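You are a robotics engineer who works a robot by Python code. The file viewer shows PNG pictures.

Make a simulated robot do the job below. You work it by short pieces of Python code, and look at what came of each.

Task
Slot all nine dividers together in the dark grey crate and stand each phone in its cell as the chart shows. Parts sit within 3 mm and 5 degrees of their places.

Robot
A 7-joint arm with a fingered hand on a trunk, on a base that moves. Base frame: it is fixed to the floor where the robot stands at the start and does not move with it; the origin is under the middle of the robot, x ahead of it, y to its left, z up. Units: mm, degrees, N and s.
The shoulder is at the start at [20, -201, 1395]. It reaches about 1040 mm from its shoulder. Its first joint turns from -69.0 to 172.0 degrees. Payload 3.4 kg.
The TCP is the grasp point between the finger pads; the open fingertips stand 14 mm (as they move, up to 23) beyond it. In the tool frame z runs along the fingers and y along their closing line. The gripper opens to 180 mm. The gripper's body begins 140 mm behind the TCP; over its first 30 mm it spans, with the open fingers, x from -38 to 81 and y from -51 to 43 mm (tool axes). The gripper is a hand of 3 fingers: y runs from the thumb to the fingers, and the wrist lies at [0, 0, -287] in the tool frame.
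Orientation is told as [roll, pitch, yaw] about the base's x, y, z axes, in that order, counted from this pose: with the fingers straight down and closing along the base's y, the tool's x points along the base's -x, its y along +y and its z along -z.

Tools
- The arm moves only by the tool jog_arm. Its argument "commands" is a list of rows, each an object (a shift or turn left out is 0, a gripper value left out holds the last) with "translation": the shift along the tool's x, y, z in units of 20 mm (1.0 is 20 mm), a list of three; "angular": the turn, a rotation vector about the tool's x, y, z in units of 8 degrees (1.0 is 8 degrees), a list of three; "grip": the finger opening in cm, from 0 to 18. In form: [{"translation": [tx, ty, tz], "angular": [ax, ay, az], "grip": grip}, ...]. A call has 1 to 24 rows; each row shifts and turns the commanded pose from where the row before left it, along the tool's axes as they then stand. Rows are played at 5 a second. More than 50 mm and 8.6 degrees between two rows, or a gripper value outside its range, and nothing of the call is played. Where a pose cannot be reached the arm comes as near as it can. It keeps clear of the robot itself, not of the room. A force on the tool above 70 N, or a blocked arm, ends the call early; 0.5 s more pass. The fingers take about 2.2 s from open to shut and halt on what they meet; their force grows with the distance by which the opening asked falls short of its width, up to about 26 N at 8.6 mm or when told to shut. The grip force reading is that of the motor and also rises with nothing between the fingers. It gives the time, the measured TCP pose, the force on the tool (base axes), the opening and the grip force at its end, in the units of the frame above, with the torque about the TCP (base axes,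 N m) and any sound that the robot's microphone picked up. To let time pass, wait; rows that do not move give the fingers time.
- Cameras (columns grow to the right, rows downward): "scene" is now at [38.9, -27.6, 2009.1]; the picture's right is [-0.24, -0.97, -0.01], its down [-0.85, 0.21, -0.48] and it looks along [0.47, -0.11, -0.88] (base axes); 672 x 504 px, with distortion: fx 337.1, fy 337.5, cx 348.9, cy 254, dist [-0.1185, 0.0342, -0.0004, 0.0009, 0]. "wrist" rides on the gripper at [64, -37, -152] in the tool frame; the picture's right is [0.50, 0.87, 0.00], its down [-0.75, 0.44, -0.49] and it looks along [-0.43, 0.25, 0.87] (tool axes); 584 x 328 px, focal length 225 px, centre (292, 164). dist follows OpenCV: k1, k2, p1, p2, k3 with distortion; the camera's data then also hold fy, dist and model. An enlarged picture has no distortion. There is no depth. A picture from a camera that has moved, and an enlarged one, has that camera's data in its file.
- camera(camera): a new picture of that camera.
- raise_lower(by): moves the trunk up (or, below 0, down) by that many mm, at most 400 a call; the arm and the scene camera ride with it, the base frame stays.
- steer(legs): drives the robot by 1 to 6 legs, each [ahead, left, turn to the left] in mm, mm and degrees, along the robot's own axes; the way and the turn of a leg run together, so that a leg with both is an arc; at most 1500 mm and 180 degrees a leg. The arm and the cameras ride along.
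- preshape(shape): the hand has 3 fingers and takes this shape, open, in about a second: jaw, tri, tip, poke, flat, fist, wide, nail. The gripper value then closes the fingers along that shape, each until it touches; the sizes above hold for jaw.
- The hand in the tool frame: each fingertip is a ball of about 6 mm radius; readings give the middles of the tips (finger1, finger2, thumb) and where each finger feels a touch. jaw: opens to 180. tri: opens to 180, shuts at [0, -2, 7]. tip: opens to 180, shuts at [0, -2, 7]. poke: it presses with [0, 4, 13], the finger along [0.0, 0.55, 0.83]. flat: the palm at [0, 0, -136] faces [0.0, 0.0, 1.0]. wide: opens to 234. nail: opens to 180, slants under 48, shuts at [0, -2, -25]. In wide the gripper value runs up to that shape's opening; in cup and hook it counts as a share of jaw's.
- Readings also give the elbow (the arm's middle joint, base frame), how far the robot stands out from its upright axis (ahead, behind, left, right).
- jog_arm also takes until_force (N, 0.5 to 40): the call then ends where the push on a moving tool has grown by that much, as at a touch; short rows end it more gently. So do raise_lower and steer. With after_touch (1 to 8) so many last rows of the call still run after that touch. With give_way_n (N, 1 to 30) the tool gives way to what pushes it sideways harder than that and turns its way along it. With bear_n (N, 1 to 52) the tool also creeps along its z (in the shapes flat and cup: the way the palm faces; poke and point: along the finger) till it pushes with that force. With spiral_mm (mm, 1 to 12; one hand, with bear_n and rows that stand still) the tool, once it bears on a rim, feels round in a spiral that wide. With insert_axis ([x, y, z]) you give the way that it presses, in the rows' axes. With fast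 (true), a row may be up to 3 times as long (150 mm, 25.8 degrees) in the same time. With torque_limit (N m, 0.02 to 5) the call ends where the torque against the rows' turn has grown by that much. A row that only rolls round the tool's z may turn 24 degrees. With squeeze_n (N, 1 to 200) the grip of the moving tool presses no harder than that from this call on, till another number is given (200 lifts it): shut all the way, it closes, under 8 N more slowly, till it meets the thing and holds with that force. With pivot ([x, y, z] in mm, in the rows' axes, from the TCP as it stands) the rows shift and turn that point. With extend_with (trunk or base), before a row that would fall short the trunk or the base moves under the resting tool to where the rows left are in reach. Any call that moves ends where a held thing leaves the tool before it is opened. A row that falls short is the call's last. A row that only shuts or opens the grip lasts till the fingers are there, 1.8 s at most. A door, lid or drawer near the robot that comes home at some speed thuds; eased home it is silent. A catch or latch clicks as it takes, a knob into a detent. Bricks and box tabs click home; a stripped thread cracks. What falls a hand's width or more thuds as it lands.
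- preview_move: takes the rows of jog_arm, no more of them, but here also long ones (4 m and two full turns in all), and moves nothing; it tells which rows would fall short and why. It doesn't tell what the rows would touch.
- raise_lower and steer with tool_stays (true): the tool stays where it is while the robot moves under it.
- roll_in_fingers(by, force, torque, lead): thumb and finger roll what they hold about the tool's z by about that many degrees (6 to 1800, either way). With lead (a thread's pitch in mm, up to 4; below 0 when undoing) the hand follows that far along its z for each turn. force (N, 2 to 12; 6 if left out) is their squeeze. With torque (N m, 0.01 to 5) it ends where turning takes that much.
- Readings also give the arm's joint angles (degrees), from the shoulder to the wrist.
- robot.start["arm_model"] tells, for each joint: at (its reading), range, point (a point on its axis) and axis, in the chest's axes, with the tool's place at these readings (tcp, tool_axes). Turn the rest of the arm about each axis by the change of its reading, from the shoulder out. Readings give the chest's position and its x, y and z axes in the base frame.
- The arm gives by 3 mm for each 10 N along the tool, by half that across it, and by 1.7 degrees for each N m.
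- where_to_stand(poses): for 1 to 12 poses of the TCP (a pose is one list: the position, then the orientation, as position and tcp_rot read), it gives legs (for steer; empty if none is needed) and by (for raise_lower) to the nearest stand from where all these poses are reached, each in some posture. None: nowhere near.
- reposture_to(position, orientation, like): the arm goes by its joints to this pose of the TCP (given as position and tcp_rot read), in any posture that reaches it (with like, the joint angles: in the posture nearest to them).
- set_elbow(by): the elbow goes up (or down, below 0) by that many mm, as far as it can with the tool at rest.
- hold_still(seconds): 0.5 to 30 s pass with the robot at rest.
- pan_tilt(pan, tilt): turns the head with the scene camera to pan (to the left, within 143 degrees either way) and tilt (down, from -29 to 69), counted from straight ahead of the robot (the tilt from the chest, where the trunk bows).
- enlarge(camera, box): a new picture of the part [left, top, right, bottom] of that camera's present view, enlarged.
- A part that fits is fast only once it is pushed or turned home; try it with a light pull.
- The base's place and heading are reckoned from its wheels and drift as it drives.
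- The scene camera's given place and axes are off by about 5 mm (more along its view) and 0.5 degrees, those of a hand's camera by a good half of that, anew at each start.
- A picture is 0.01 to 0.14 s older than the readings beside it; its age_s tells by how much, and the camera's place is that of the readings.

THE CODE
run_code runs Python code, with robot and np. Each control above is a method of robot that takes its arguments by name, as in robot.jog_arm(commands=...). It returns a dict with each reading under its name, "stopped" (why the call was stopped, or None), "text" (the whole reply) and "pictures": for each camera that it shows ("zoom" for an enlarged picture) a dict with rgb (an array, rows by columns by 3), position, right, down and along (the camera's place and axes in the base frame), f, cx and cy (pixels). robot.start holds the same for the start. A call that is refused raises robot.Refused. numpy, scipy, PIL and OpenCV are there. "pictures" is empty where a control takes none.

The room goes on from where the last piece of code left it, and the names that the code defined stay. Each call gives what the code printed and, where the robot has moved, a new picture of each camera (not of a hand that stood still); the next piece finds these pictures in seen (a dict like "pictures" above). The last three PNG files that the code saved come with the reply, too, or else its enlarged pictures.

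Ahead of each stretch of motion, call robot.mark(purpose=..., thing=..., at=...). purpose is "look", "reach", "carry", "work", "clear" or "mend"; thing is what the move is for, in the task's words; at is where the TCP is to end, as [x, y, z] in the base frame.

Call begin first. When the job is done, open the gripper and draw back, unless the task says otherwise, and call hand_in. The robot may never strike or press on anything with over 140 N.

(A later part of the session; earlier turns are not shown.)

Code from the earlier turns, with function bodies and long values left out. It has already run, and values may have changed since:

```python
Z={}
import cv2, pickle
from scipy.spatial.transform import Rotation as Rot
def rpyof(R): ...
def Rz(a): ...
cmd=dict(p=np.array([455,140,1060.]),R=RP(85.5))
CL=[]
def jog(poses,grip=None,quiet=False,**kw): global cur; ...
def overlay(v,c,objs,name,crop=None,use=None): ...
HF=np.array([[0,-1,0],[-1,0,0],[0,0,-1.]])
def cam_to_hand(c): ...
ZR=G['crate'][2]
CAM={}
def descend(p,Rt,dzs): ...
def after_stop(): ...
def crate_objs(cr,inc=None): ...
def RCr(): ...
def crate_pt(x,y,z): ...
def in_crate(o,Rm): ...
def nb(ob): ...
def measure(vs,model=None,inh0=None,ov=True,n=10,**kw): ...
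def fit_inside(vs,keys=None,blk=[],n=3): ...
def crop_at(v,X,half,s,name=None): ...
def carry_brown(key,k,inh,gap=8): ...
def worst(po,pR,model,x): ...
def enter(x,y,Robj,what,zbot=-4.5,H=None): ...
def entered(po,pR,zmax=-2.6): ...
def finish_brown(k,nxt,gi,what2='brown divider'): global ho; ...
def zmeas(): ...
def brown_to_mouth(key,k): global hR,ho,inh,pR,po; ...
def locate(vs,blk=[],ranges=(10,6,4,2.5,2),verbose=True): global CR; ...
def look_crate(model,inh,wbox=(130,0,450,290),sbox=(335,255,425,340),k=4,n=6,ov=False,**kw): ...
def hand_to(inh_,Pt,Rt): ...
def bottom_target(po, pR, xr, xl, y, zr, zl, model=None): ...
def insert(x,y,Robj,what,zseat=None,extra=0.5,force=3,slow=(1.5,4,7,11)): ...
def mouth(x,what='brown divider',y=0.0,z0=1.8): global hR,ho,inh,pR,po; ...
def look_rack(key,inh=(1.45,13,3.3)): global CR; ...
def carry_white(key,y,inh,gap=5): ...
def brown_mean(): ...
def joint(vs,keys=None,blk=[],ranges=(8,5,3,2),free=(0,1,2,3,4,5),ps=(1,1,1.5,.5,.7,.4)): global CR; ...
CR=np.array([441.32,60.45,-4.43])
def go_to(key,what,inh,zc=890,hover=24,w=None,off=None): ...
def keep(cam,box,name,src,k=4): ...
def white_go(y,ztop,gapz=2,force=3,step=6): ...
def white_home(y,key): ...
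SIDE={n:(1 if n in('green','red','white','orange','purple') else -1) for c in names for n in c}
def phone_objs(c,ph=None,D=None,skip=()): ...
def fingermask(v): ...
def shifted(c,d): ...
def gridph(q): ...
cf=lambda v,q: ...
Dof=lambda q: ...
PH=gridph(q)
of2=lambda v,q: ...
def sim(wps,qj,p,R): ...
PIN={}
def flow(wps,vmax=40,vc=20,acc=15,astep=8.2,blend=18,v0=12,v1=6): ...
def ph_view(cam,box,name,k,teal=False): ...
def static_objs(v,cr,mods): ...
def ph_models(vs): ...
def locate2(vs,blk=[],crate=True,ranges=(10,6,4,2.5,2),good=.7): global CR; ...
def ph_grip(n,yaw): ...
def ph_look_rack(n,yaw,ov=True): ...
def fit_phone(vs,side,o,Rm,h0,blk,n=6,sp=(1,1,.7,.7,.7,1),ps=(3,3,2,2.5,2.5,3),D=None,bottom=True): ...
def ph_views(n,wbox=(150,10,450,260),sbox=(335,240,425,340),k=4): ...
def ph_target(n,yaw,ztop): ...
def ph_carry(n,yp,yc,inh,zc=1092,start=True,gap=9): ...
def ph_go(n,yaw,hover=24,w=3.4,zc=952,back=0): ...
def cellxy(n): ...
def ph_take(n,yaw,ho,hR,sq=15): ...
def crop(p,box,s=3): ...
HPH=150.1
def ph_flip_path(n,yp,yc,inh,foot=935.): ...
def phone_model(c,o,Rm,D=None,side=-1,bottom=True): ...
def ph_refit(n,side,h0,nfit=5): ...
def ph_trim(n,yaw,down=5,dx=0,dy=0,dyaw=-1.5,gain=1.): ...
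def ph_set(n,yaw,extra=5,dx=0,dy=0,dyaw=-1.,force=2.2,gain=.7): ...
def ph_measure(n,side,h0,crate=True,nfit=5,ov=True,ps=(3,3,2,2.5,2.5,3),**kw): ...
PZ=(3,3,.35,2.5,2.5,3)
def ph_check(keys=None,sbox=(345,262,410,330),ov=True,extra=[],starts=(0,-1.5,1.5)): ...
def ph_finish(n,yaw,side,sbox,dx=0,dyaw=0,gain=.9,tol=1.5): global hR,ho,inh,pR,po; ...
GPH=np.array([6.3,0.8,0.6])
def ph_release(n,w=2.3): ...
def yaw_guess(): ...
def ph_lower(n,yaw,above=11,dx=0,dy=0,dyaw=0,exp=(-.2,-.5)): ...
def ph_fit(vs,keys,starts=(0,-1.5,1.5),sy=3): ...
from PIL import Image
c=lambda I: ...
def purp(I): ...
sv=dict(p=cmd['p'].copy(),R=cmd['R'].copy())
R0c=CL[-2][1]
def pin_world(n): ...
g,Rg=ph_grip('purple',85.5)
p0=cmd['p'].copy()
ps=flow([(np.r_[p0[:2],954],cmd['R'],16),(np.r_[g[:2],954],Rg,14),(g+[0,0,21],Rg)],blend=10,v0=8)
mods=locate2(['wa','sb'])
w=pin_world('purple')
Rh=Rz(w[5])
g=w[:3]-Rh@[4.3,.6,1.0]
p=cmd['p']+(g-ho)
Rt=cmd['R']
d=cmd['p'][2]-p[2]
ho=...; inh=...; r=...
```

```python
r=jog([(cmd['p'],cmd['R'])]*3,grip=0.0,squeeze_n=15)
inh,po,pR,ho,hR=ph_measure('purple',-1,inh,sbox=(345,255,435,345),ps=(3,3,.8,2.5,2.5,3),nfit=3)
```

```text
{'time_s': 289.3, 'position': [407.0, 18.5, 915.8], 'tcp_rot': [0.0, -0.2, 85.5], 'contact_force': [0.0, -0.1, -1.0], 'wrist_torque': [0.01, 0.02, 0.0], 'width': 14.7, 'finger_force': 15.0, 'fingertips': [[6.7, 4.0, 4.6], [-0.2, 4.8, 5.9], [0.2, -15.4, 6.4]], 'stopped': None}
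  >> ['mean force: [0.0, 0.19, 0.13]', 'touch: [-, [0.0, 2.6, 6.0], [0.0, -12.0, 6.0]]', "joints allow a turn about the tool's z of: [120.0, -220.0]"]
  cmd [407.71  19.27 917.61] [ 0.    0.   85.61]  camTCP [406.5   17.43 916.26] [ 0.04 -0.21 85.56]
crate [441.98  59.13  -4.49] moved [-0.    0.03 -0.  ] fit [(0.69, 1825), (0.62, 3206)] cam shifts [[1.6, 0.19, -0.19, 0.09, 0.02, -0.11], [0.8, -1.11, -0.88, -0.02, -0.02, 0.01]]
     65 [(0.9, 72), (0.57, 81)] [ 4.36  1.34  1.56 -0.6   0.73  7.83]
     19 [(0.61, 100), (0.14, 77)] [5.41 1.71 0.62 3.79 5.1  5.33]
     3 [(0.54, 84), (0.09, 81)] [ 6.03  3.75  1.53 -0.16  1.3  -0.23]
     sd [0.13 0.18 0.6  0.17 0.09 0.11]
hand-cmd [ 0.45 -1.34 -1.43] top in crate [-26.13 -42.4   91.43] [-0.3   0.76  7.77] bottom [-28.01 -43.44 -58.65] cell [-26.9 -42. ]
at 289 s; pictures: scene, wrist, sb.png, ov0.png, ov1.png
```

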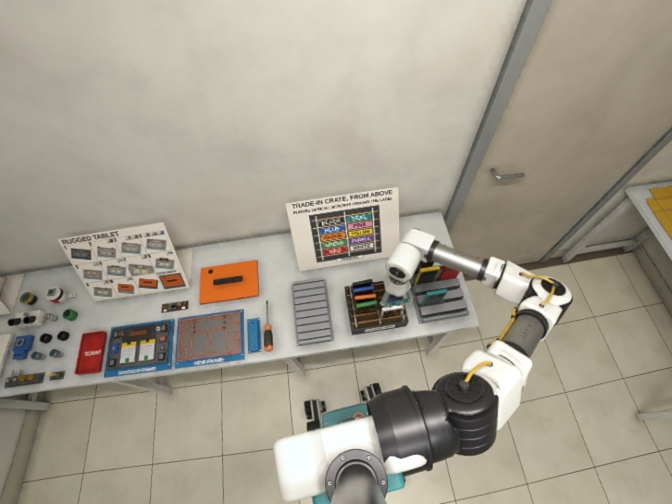

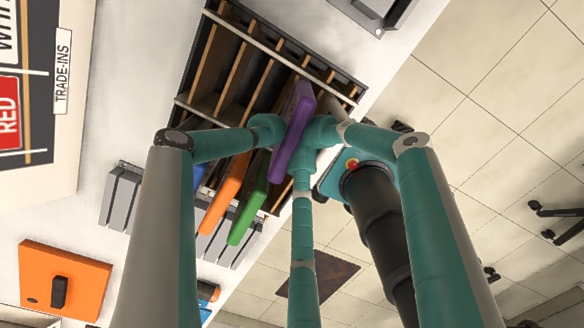

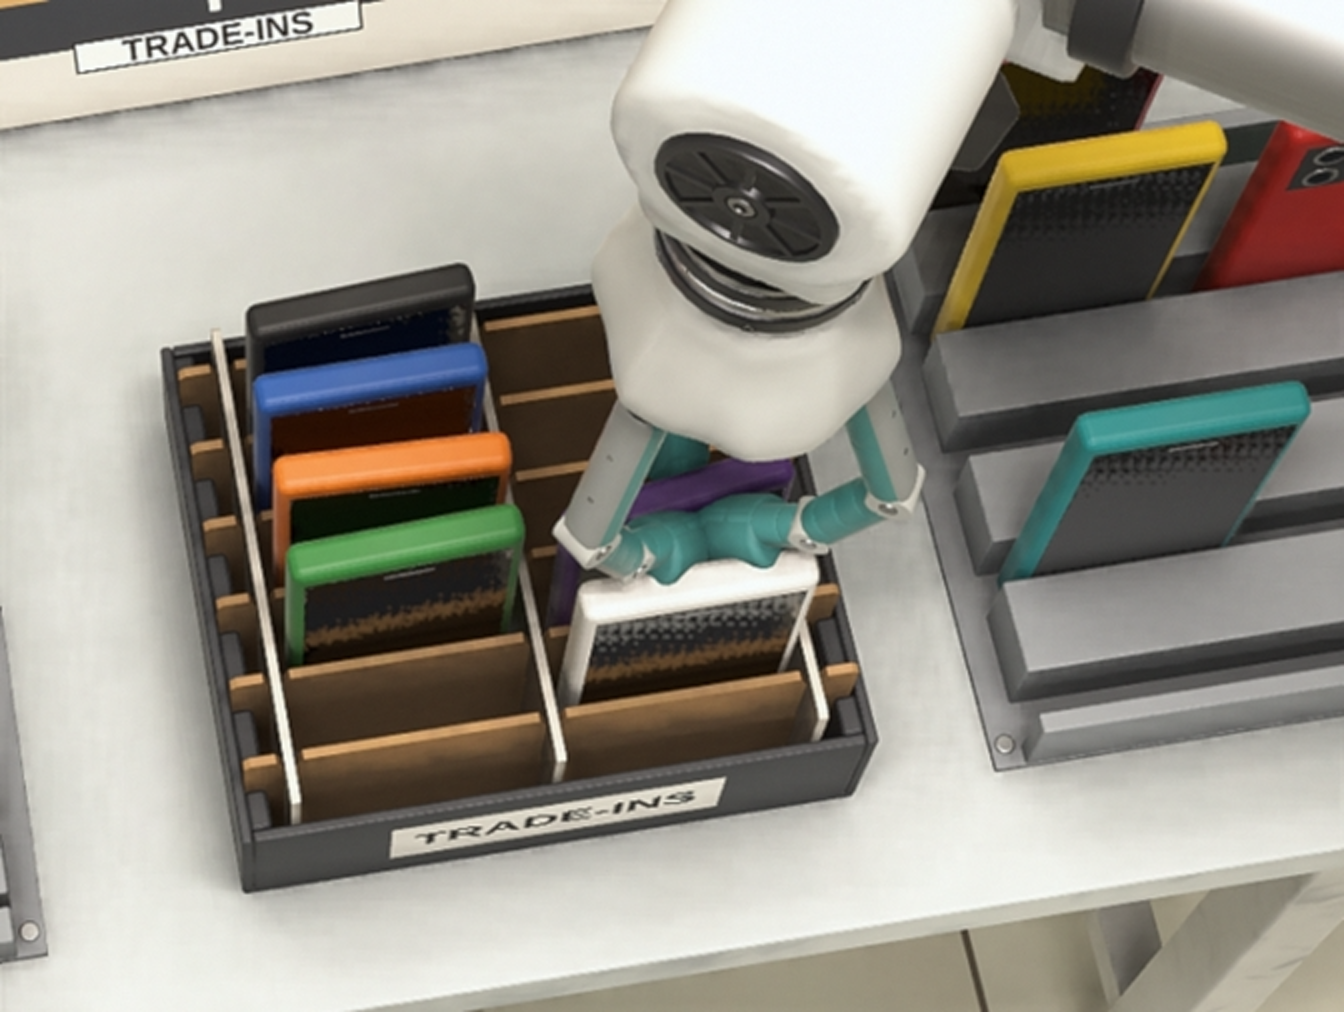

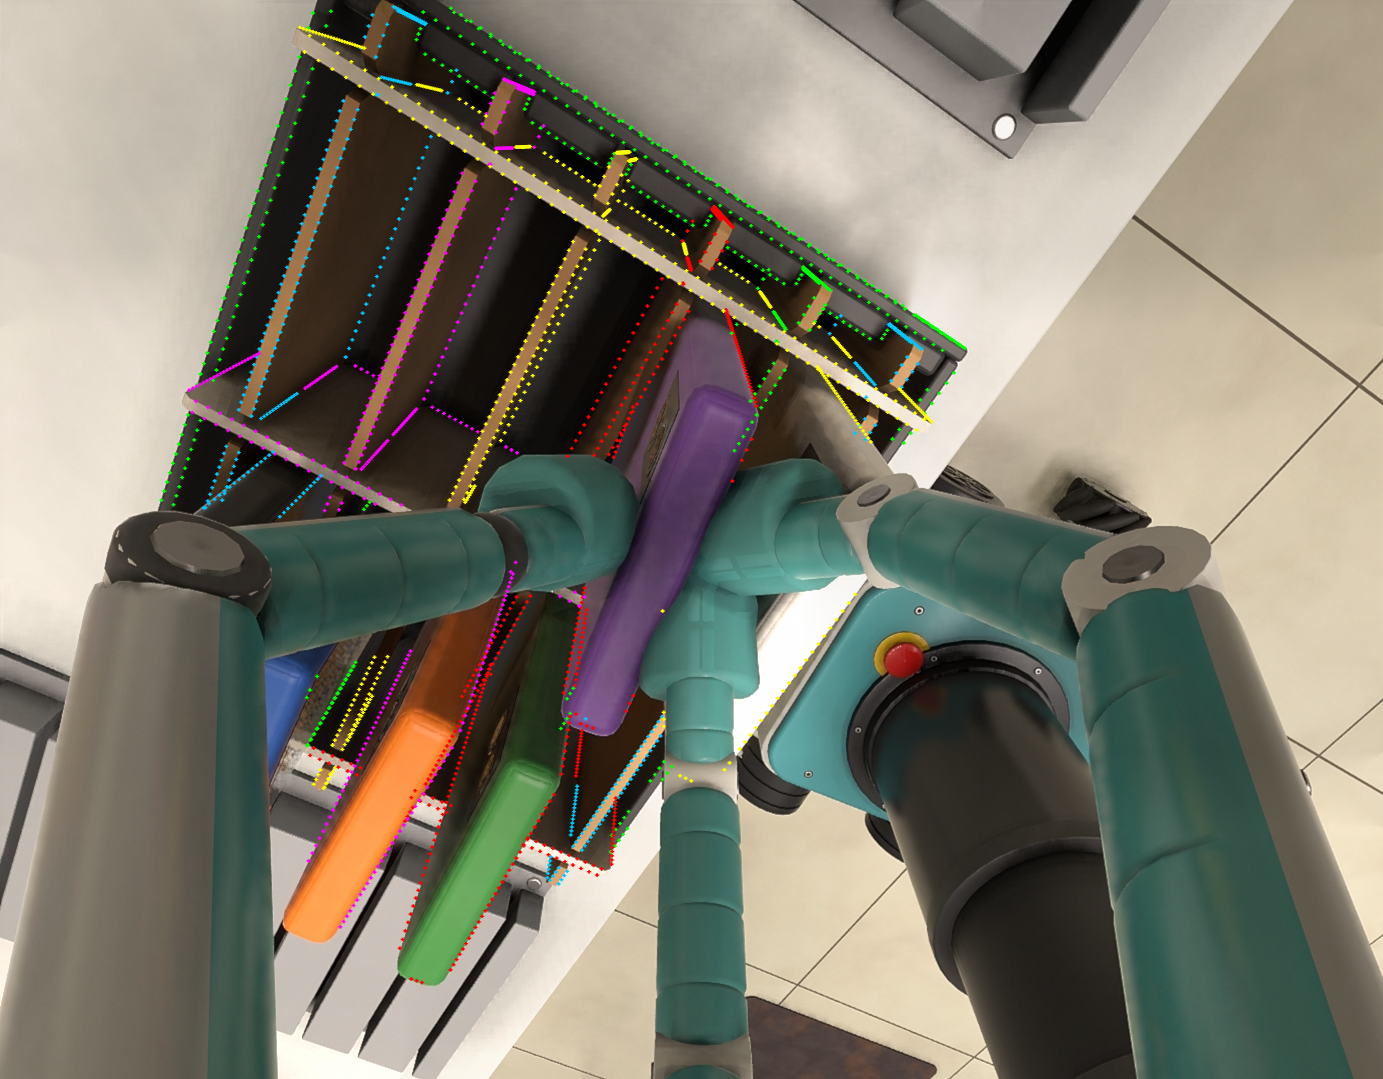

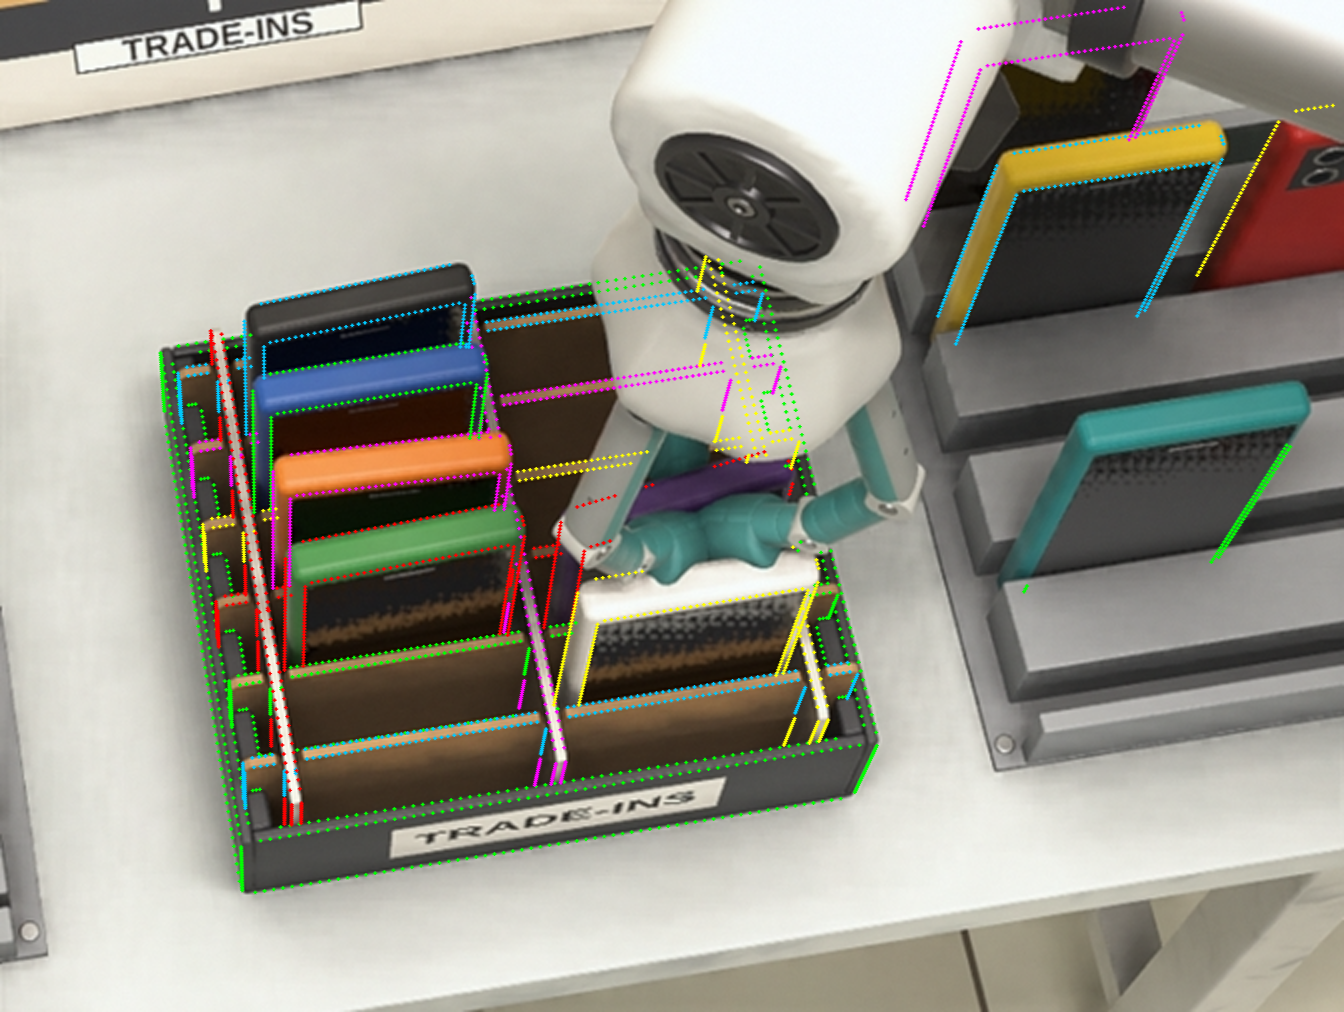

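```python
dR=Rz(-7.8)
c=po.copy()
p1=cmd['p']+(dR@(ho-c)-(ho-c))+RCr()@[-.4,.5,0]
robot.mark(purpose='mend',thing='purple phone',at=p1.round(1).tolist())
p0,R0c=cmd['p'].copy(),cmd['R']
ps=[(p0+(p1-p0)*s+[0,0,z],Rz(-7.8*s)@R0c) for s,z in ((.08,1.6),(.35,3),(.75,3.3),(1,3.3))]
r=jog(ps)
inh,po,pR,ho,hR=ph_measure('purple',-1,inh,sbox=(345,255,435,345),ps=PZ,nfit=5)
```

```text
{'time_s': 290.6, 'position': [406.9, 18.9, 920.7], 'tcp_rot': [0.1, -0.2, 78.1], 'contact_force': [0.1, -0.2, -1.9], 'wrist_torque': [0.0, -0.01, 0.0], 'width': 14.7, 'finger_force': 15.0, 'fingertips': [[6.7, 4.0, 4.6], [-0.2, 4.8, 5.9], [0.2, -15.4, 6.4]], 'stopped': None}
  >> ['touch: [-, [0.3, 3.4, 5.9], [-0.4, -12.6, 6.0]]', "joints allow a turn about the tool's z of: [130.0, -230.0]"]
  cmd [407.26  20.41 920.91] [ 0.    0.   77.81]  camTCP [407.49  19.18 921.24] [ 0.15 -0.39 78.03]
crate [442.01  59.16  -4.5 ] moved [ 0.03  0.03 -0.01] fit [(0.68, 1883), (0.62, 3184)] cam shifts [[0.83, -0.77, -0.99, 0.0, 0.1, 0.01], [0.89, -1.0, -0.76, -0.02, -0.02, 0.0]]
     76 [(0.88, 88), (0.57, 92)] [ 4.67  1.3   1.8  -0.98  0.81  7.36]
     75 [(0.89, 88), (0.56, 92)] [ 4.67  1.32  1.81 -0.99  0.8   7.36]
     75 [(0.89, 88), (0.56, 92)] [ 4.67  1.31  1.79 -0.99  0.8   7.36]
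     sd [0.12 0.17 0.32 0.14 0.06 0.1 ]
hand-cmd [ 0.79 -2.   -0.63] top in crate [-25.85 -42.63  95.75] [-0.58  1.01 -0.09] bottom [-28.49 -44.15 -54.31] cell [-26.9 -42. ]
at 291 s; pictures: scene, wrist, sb.png, ov0.png, ov1.png
```

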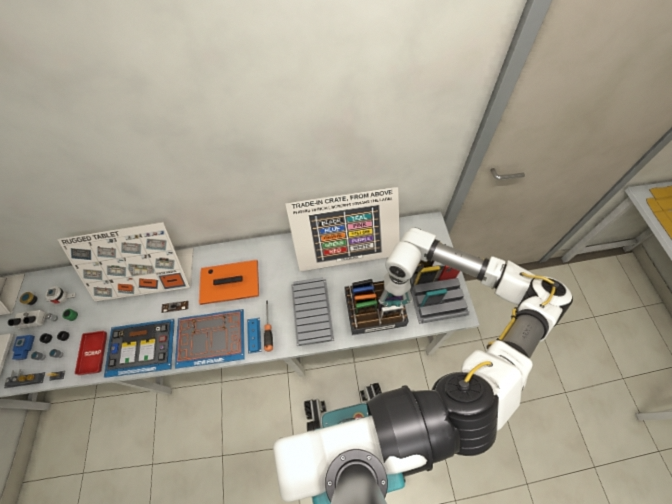

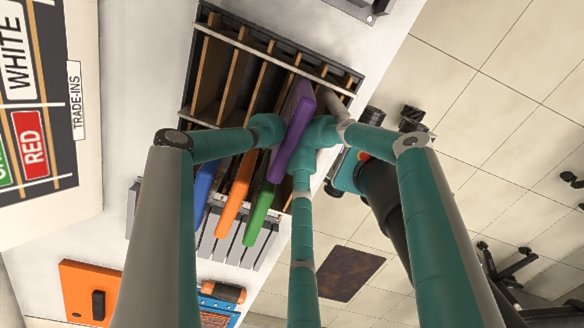

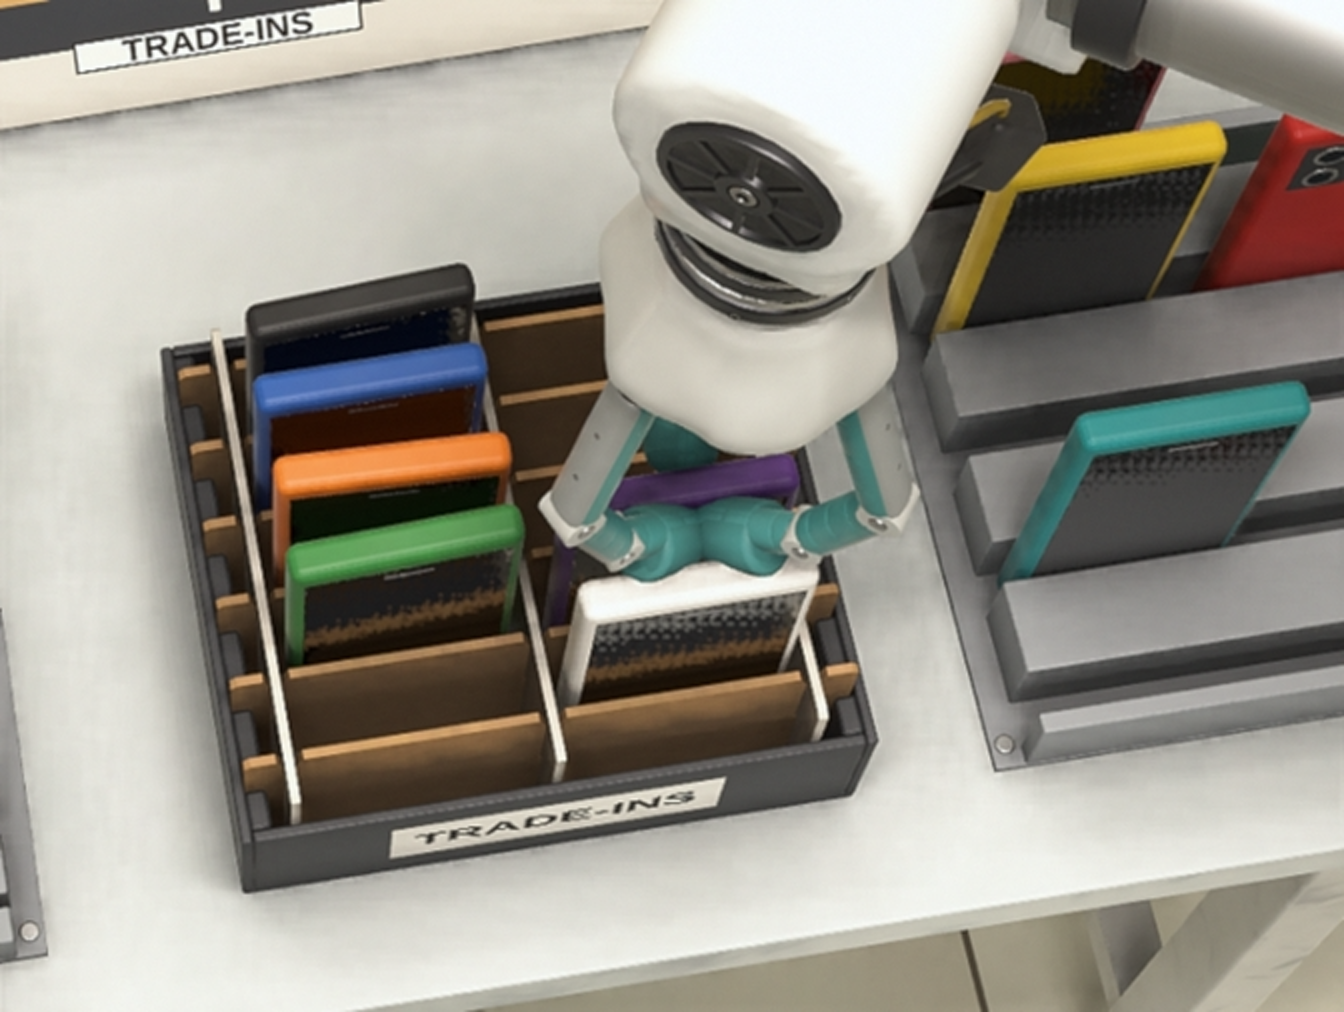

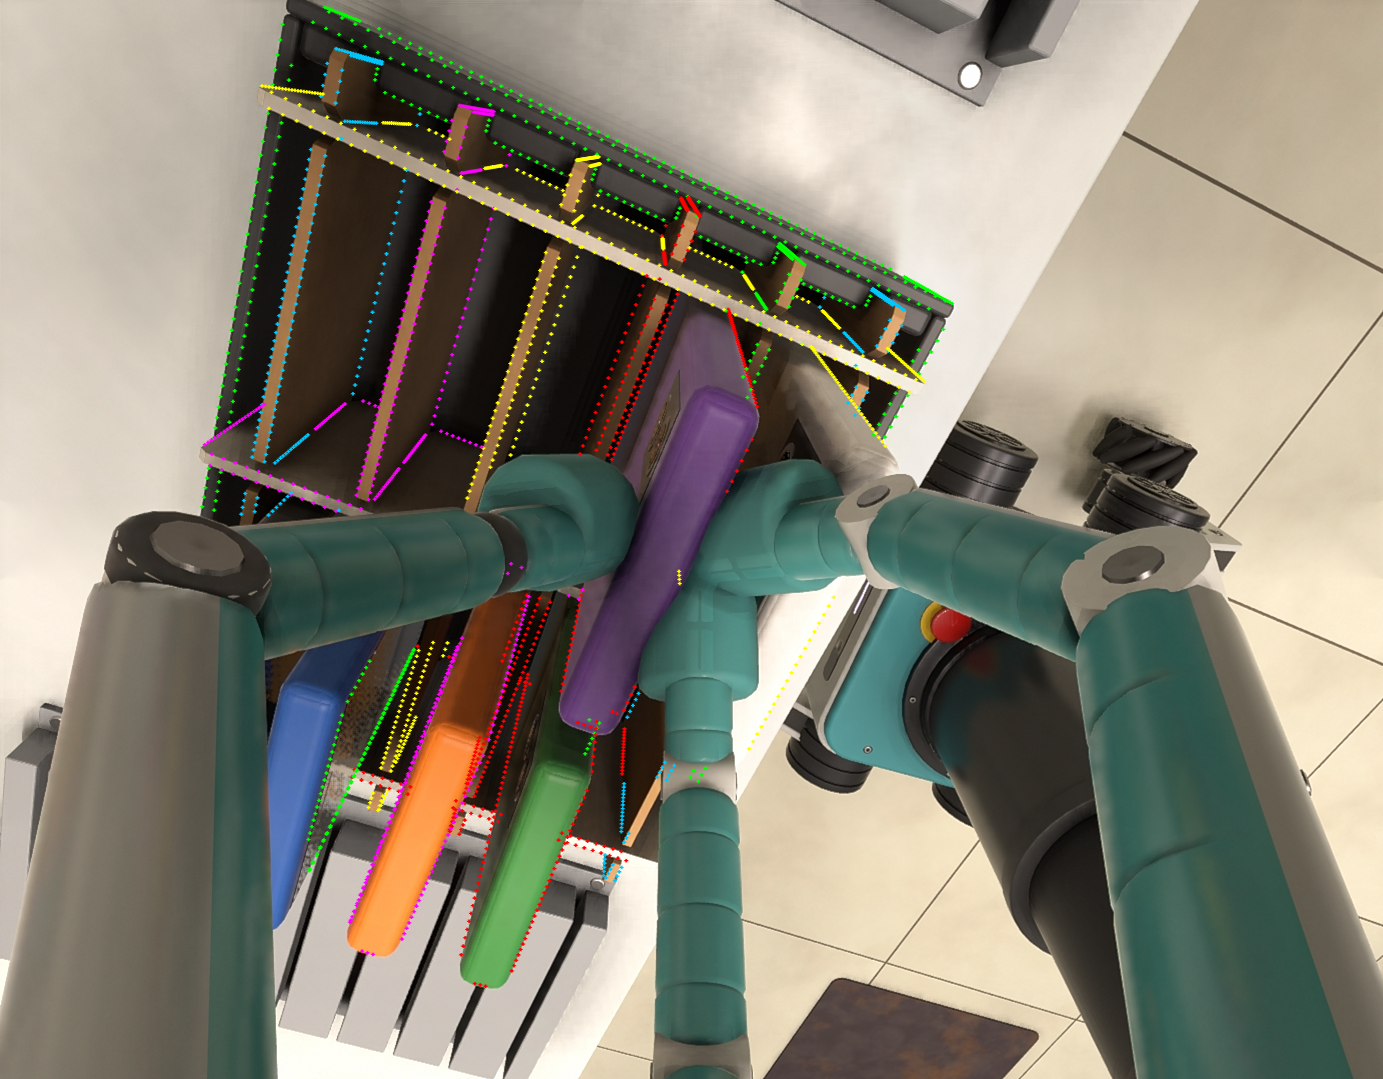

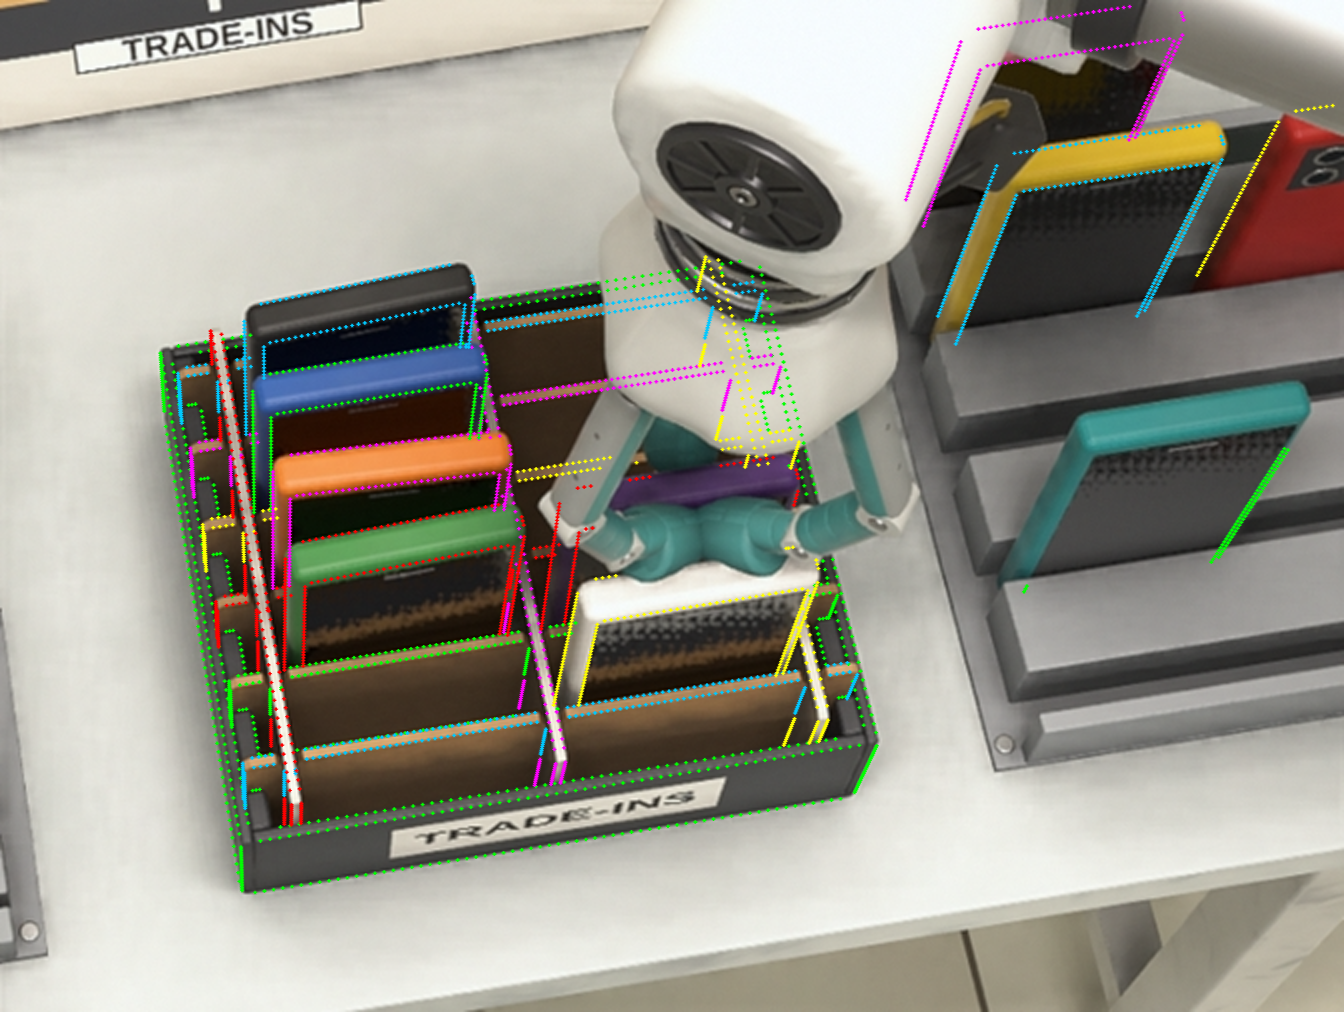

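```python
_mk=robot.mark
class _M:
    pass
foot=po+pR@[0,0,-HPH];Pt,Rt_=ph_target('purple',85.5,foot[2]);Pt=Pt+RCr()@[-.5,-.2,0];Rt_=Rt_@Rz(.8)
rv=Rot.from_matrix(Rt_@pR.T).as_rotvec()*[.5,.5,1];dR=Rot.from_rotvec(rv).as_matrix()
p1=cmd['p']+.7*(Pt-foot)+(dR@(ho-foot)-(ho-foot));R1=dR@cmd['R'];print(p1-cmd['p'],rpyof(R1));z0=zmeas()
robot.mark(purpose='mend',thing='purple phone',at=(p1-[0,0,3]).round(1).tolist())
r=jog(descend(p1,R1,[.3,1.3,2.6,3.9,5.2,6.5,7.8]),until_force=2.2)
if r['stopped']:after_stop()
print('went',z0-zmeas())
inh,po,pR,ho,hR=ph_measure('purple',-1,inh,sbox=(345,255,435,345),ps=PZ,nfit=5)
```

```text
[-0.5   0.6  -0.02] [-0.46 -0.36 78.7 ]
{'time_s': 292.6, 'position': [407.3, 20.3, 914.3], 'tcp_rot': [-0.1, -0.3, 78.5], 'contact_force': [0.7, -0.3, 0.5], 'wrist_torque': [0.02, 0.04, -0.01], 'width': 15.4, 'finger_force': 14.6, 'fingertips': [[6.7, 4.0, 4.6], [-0.2, 4.8, 5.9], [0.2, -15.4, 6.4]], 'stopped': "stopped in row 7: the force on the tool changed by as much as was asked; the commanded pose now lies on the row's line, as far along as the tool got"}
  >> ['touch: [-, [0.6, 2.5, 6.6], [-0.1, -12.2, 6.6]]', "joints allow a turn about the tool's z of: [120.0, -230.0]", "stopped in row 7: the force on the tool changed by as much as was asked; the commanded pose now lies on the row's line, as far along as the tool got"]
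  cmd [406.76  21.01 913.09] [-0.46 -0.36 78.7 ]  camTCP [407.66  20.05 916.37] [-0.33 -0.25 78.51]
went 5.635600305157595
crate [442.    59.11  -4.5 ] moved [-0.01 -0.05  0.  ] fit [(0.66, 1845), (0.61, 3196)] cam shifts [[0.89, -0.7, -0.78, 0.14, 0.13, -0.03], [0.9, -0.98, -1.05, -0.02, -0.02, 0.0]]
     78 [(0.91, 92), (0.55, 87)] [ 5.14  1.46  1.87 -0.73  1.18  6.49]
     78 [(0.92, 92), (0.55, 87)] [ 5.14  1.46  1.87 -0.74  1.18  6.49]
     78 [(0.92, 92), (0.54, 87)] [ 5.14  1.46  1.87 -0.74  1.18  6.49]
     sd [0.11 0.16 0.31 0.14 0.06 0.1 ]
hand-cmd [ 1.48 -1.26  0.47] top in crate [-25.29 -41.09  91.38] [-0.4   0.97 -0.52] bottom [-27.84 -42.11 -58.69] cell [-26.9 -42. ]
at 293 s; pictures: scene, wrist, sb.png, ov0.png, ov1.png
```

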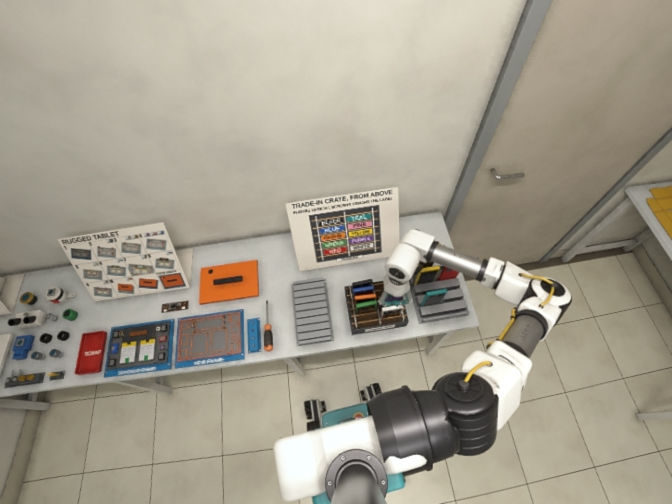

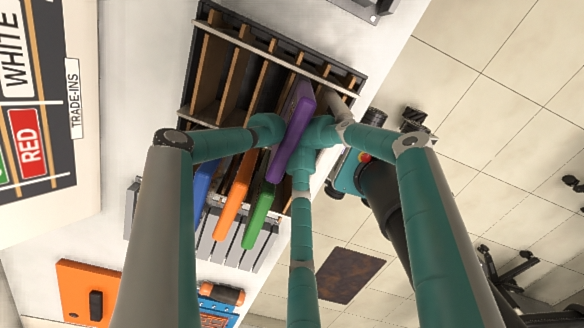

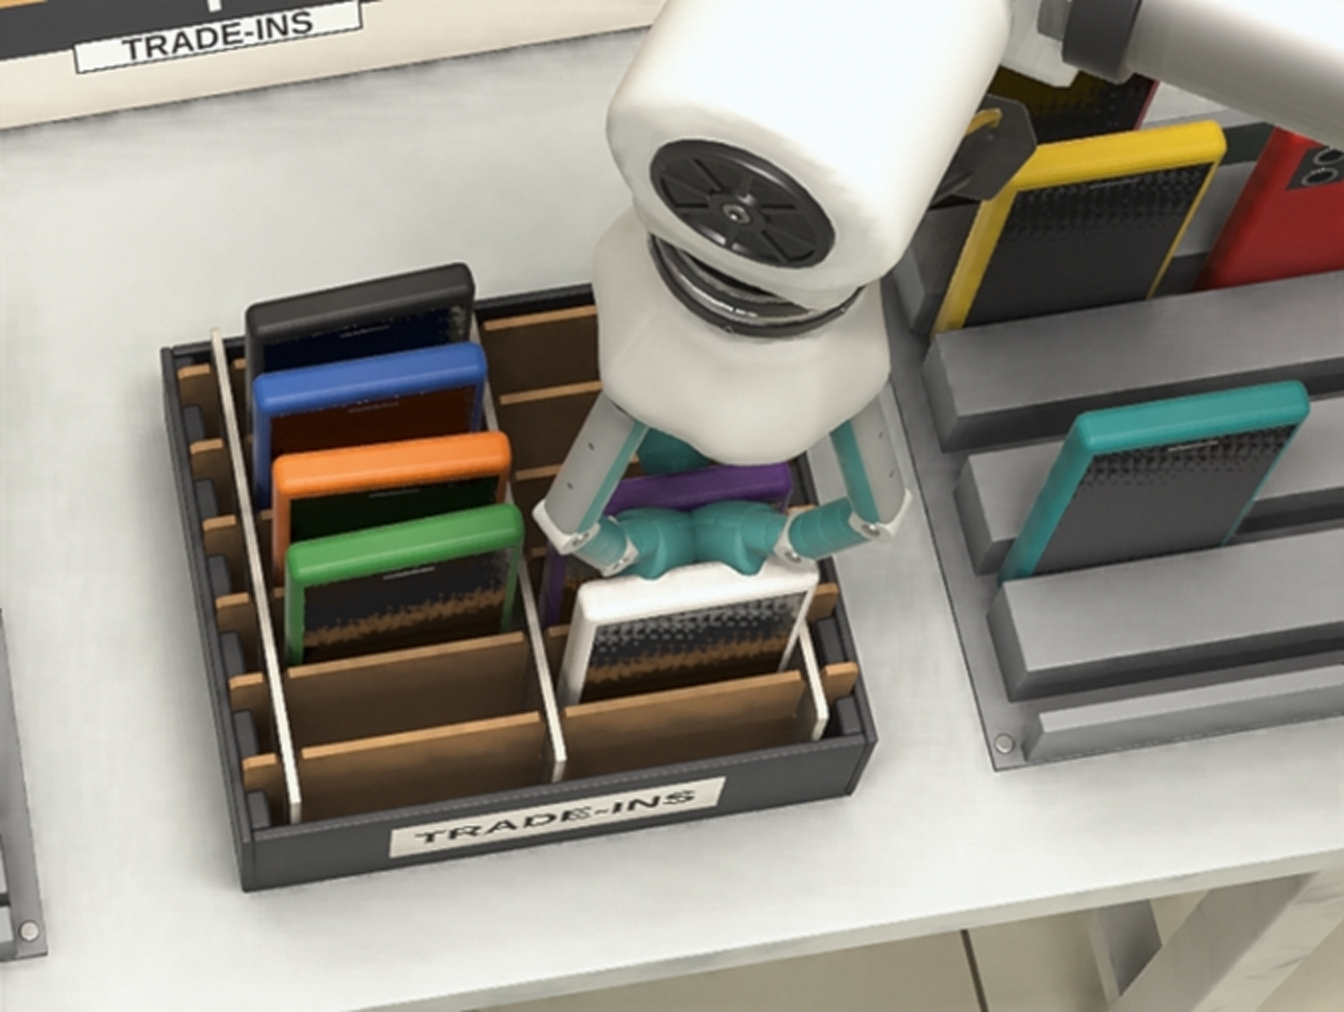

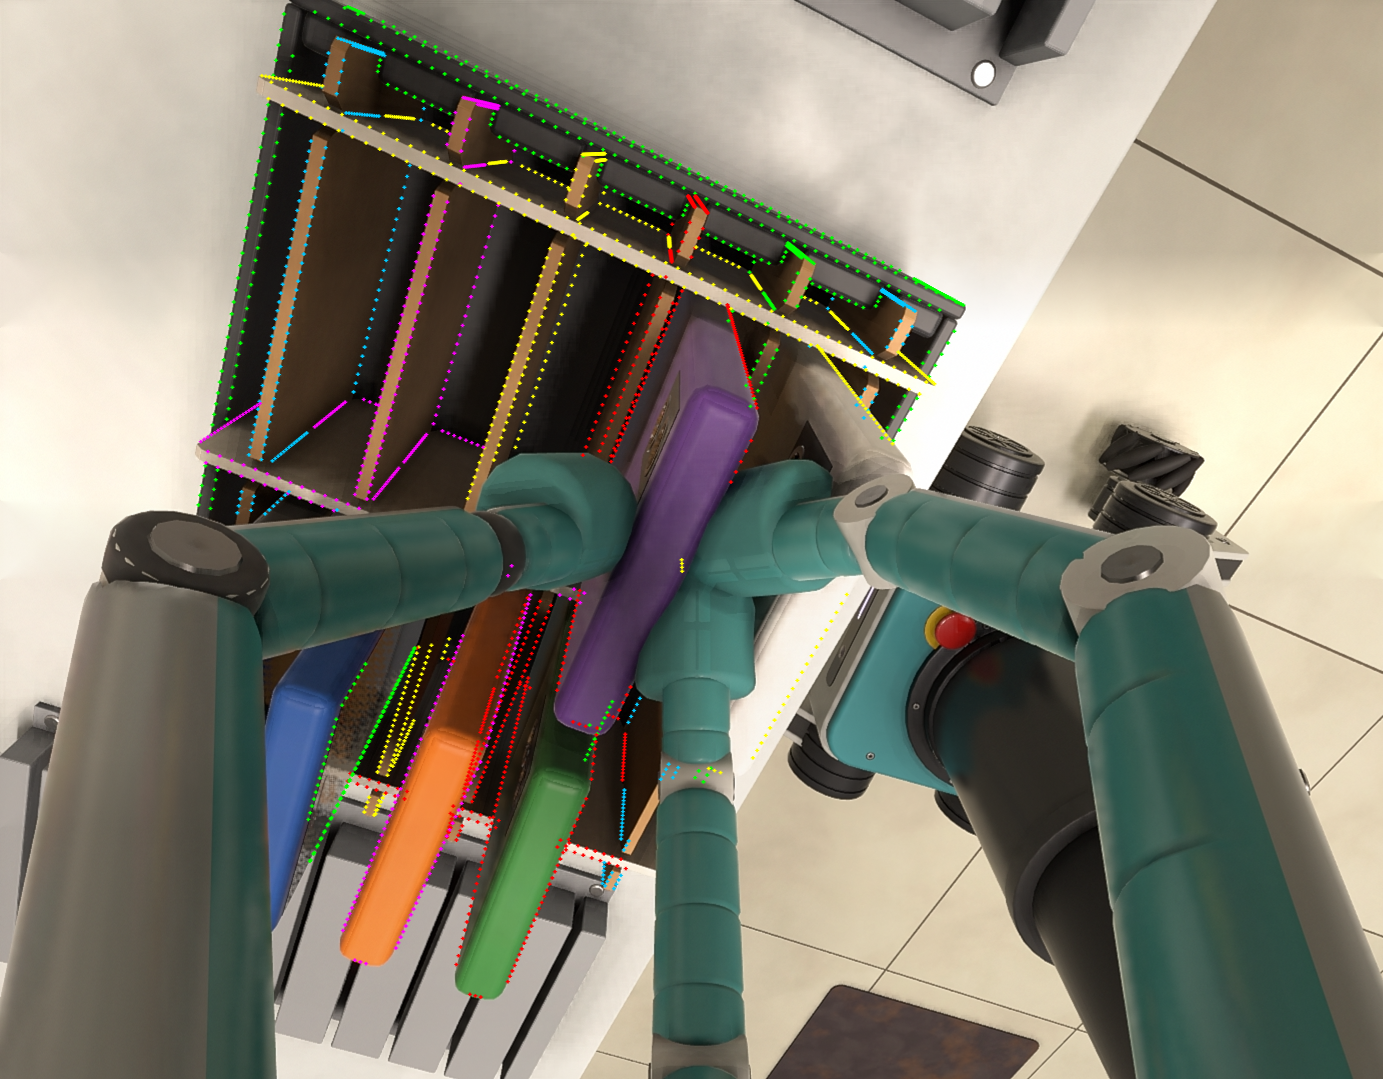

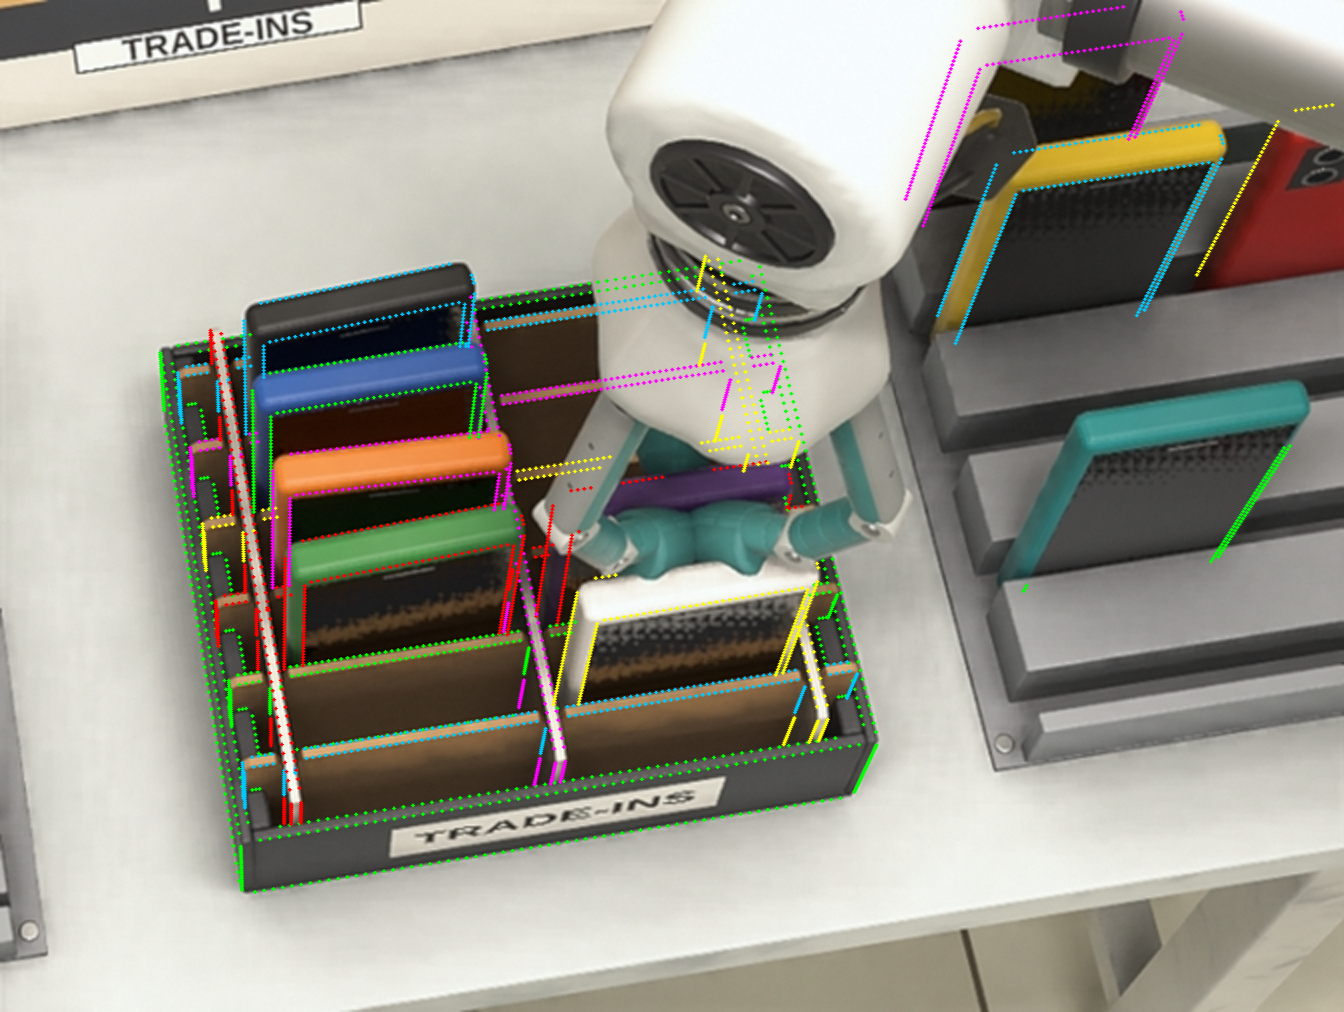

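```python
r=ph_release('purple')
h,po,pR,ho,hR=ph_measure('purple',-1,inh+[-.5,0,0,0,-.3,-1],sbox=(345,255,435,345),nfit=5,ps=(3,3,.8,2.5,2.5,3))
```

```text
{'time_s': 293.7, 'position': [406.4, 20.2, 915.8], 'tcp_rot': [-0.1, -0.3, 78.5], 'contact_force': [-0.2, 1.0, 1.1], 'wrist_torque': [-0.01, -0.03, 0.01], 'width': 23.7, 'finger_force': 0.0, 'fingertips': [[10.4, 6.2, 5.3], [-4.6, 7.3, 5.4], [0.3, -18.8, 6.6]], 'stopped': None}
  >> ['mean force: [-0.01, -0.34, 0.56]', "joints allow a turn about the tool's z of: [120.0, -230.0]"]
  cmd [406.76  21.01 915.33] [-0.46 -0.36 78.7 ]  camTCP [406.13  19.63 915.39] [-0.24 -0.22 78.51]
crate [442.01  59.14  -4.49] moved [0.01 0.03 0.01] fit [(0.65, 1838), (0.59, 3204)] cam shifts [[1.5, 0.01, -0.12, 0.19, 0.04, -0.01], [0.81, -1.0, -0.86, -0.02, -0.02, 0.0]]
     76 [(0.93, 100), (0.44, 92)] [ 5.97  0.1   2.33 -0.34  1.24  6.08]
     76 [(0.93, 100), (0.44, 92)] [ 5.97  0.1   2.31 -0.33  1.24  6.08]
     75 [(0.93, 100), (0.44, 92)] [ 5.97  0.1   2.3  -0.34  1.24  6.08]
     sd [0.1  0.16 0.46 0.13 0.05 0.1 ]
hand-cmd [ 0.78 -0.86  0.17] top in crate [-25.38 -42.22  91.54] [ 0.04  1.04 -0.92] bottom [-28.09 -42.08 -58.54] cell [-26.9 -42. ]
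at 294 s; pictures: scene, wrist, sb.png, ov0.png, ov1.png
```

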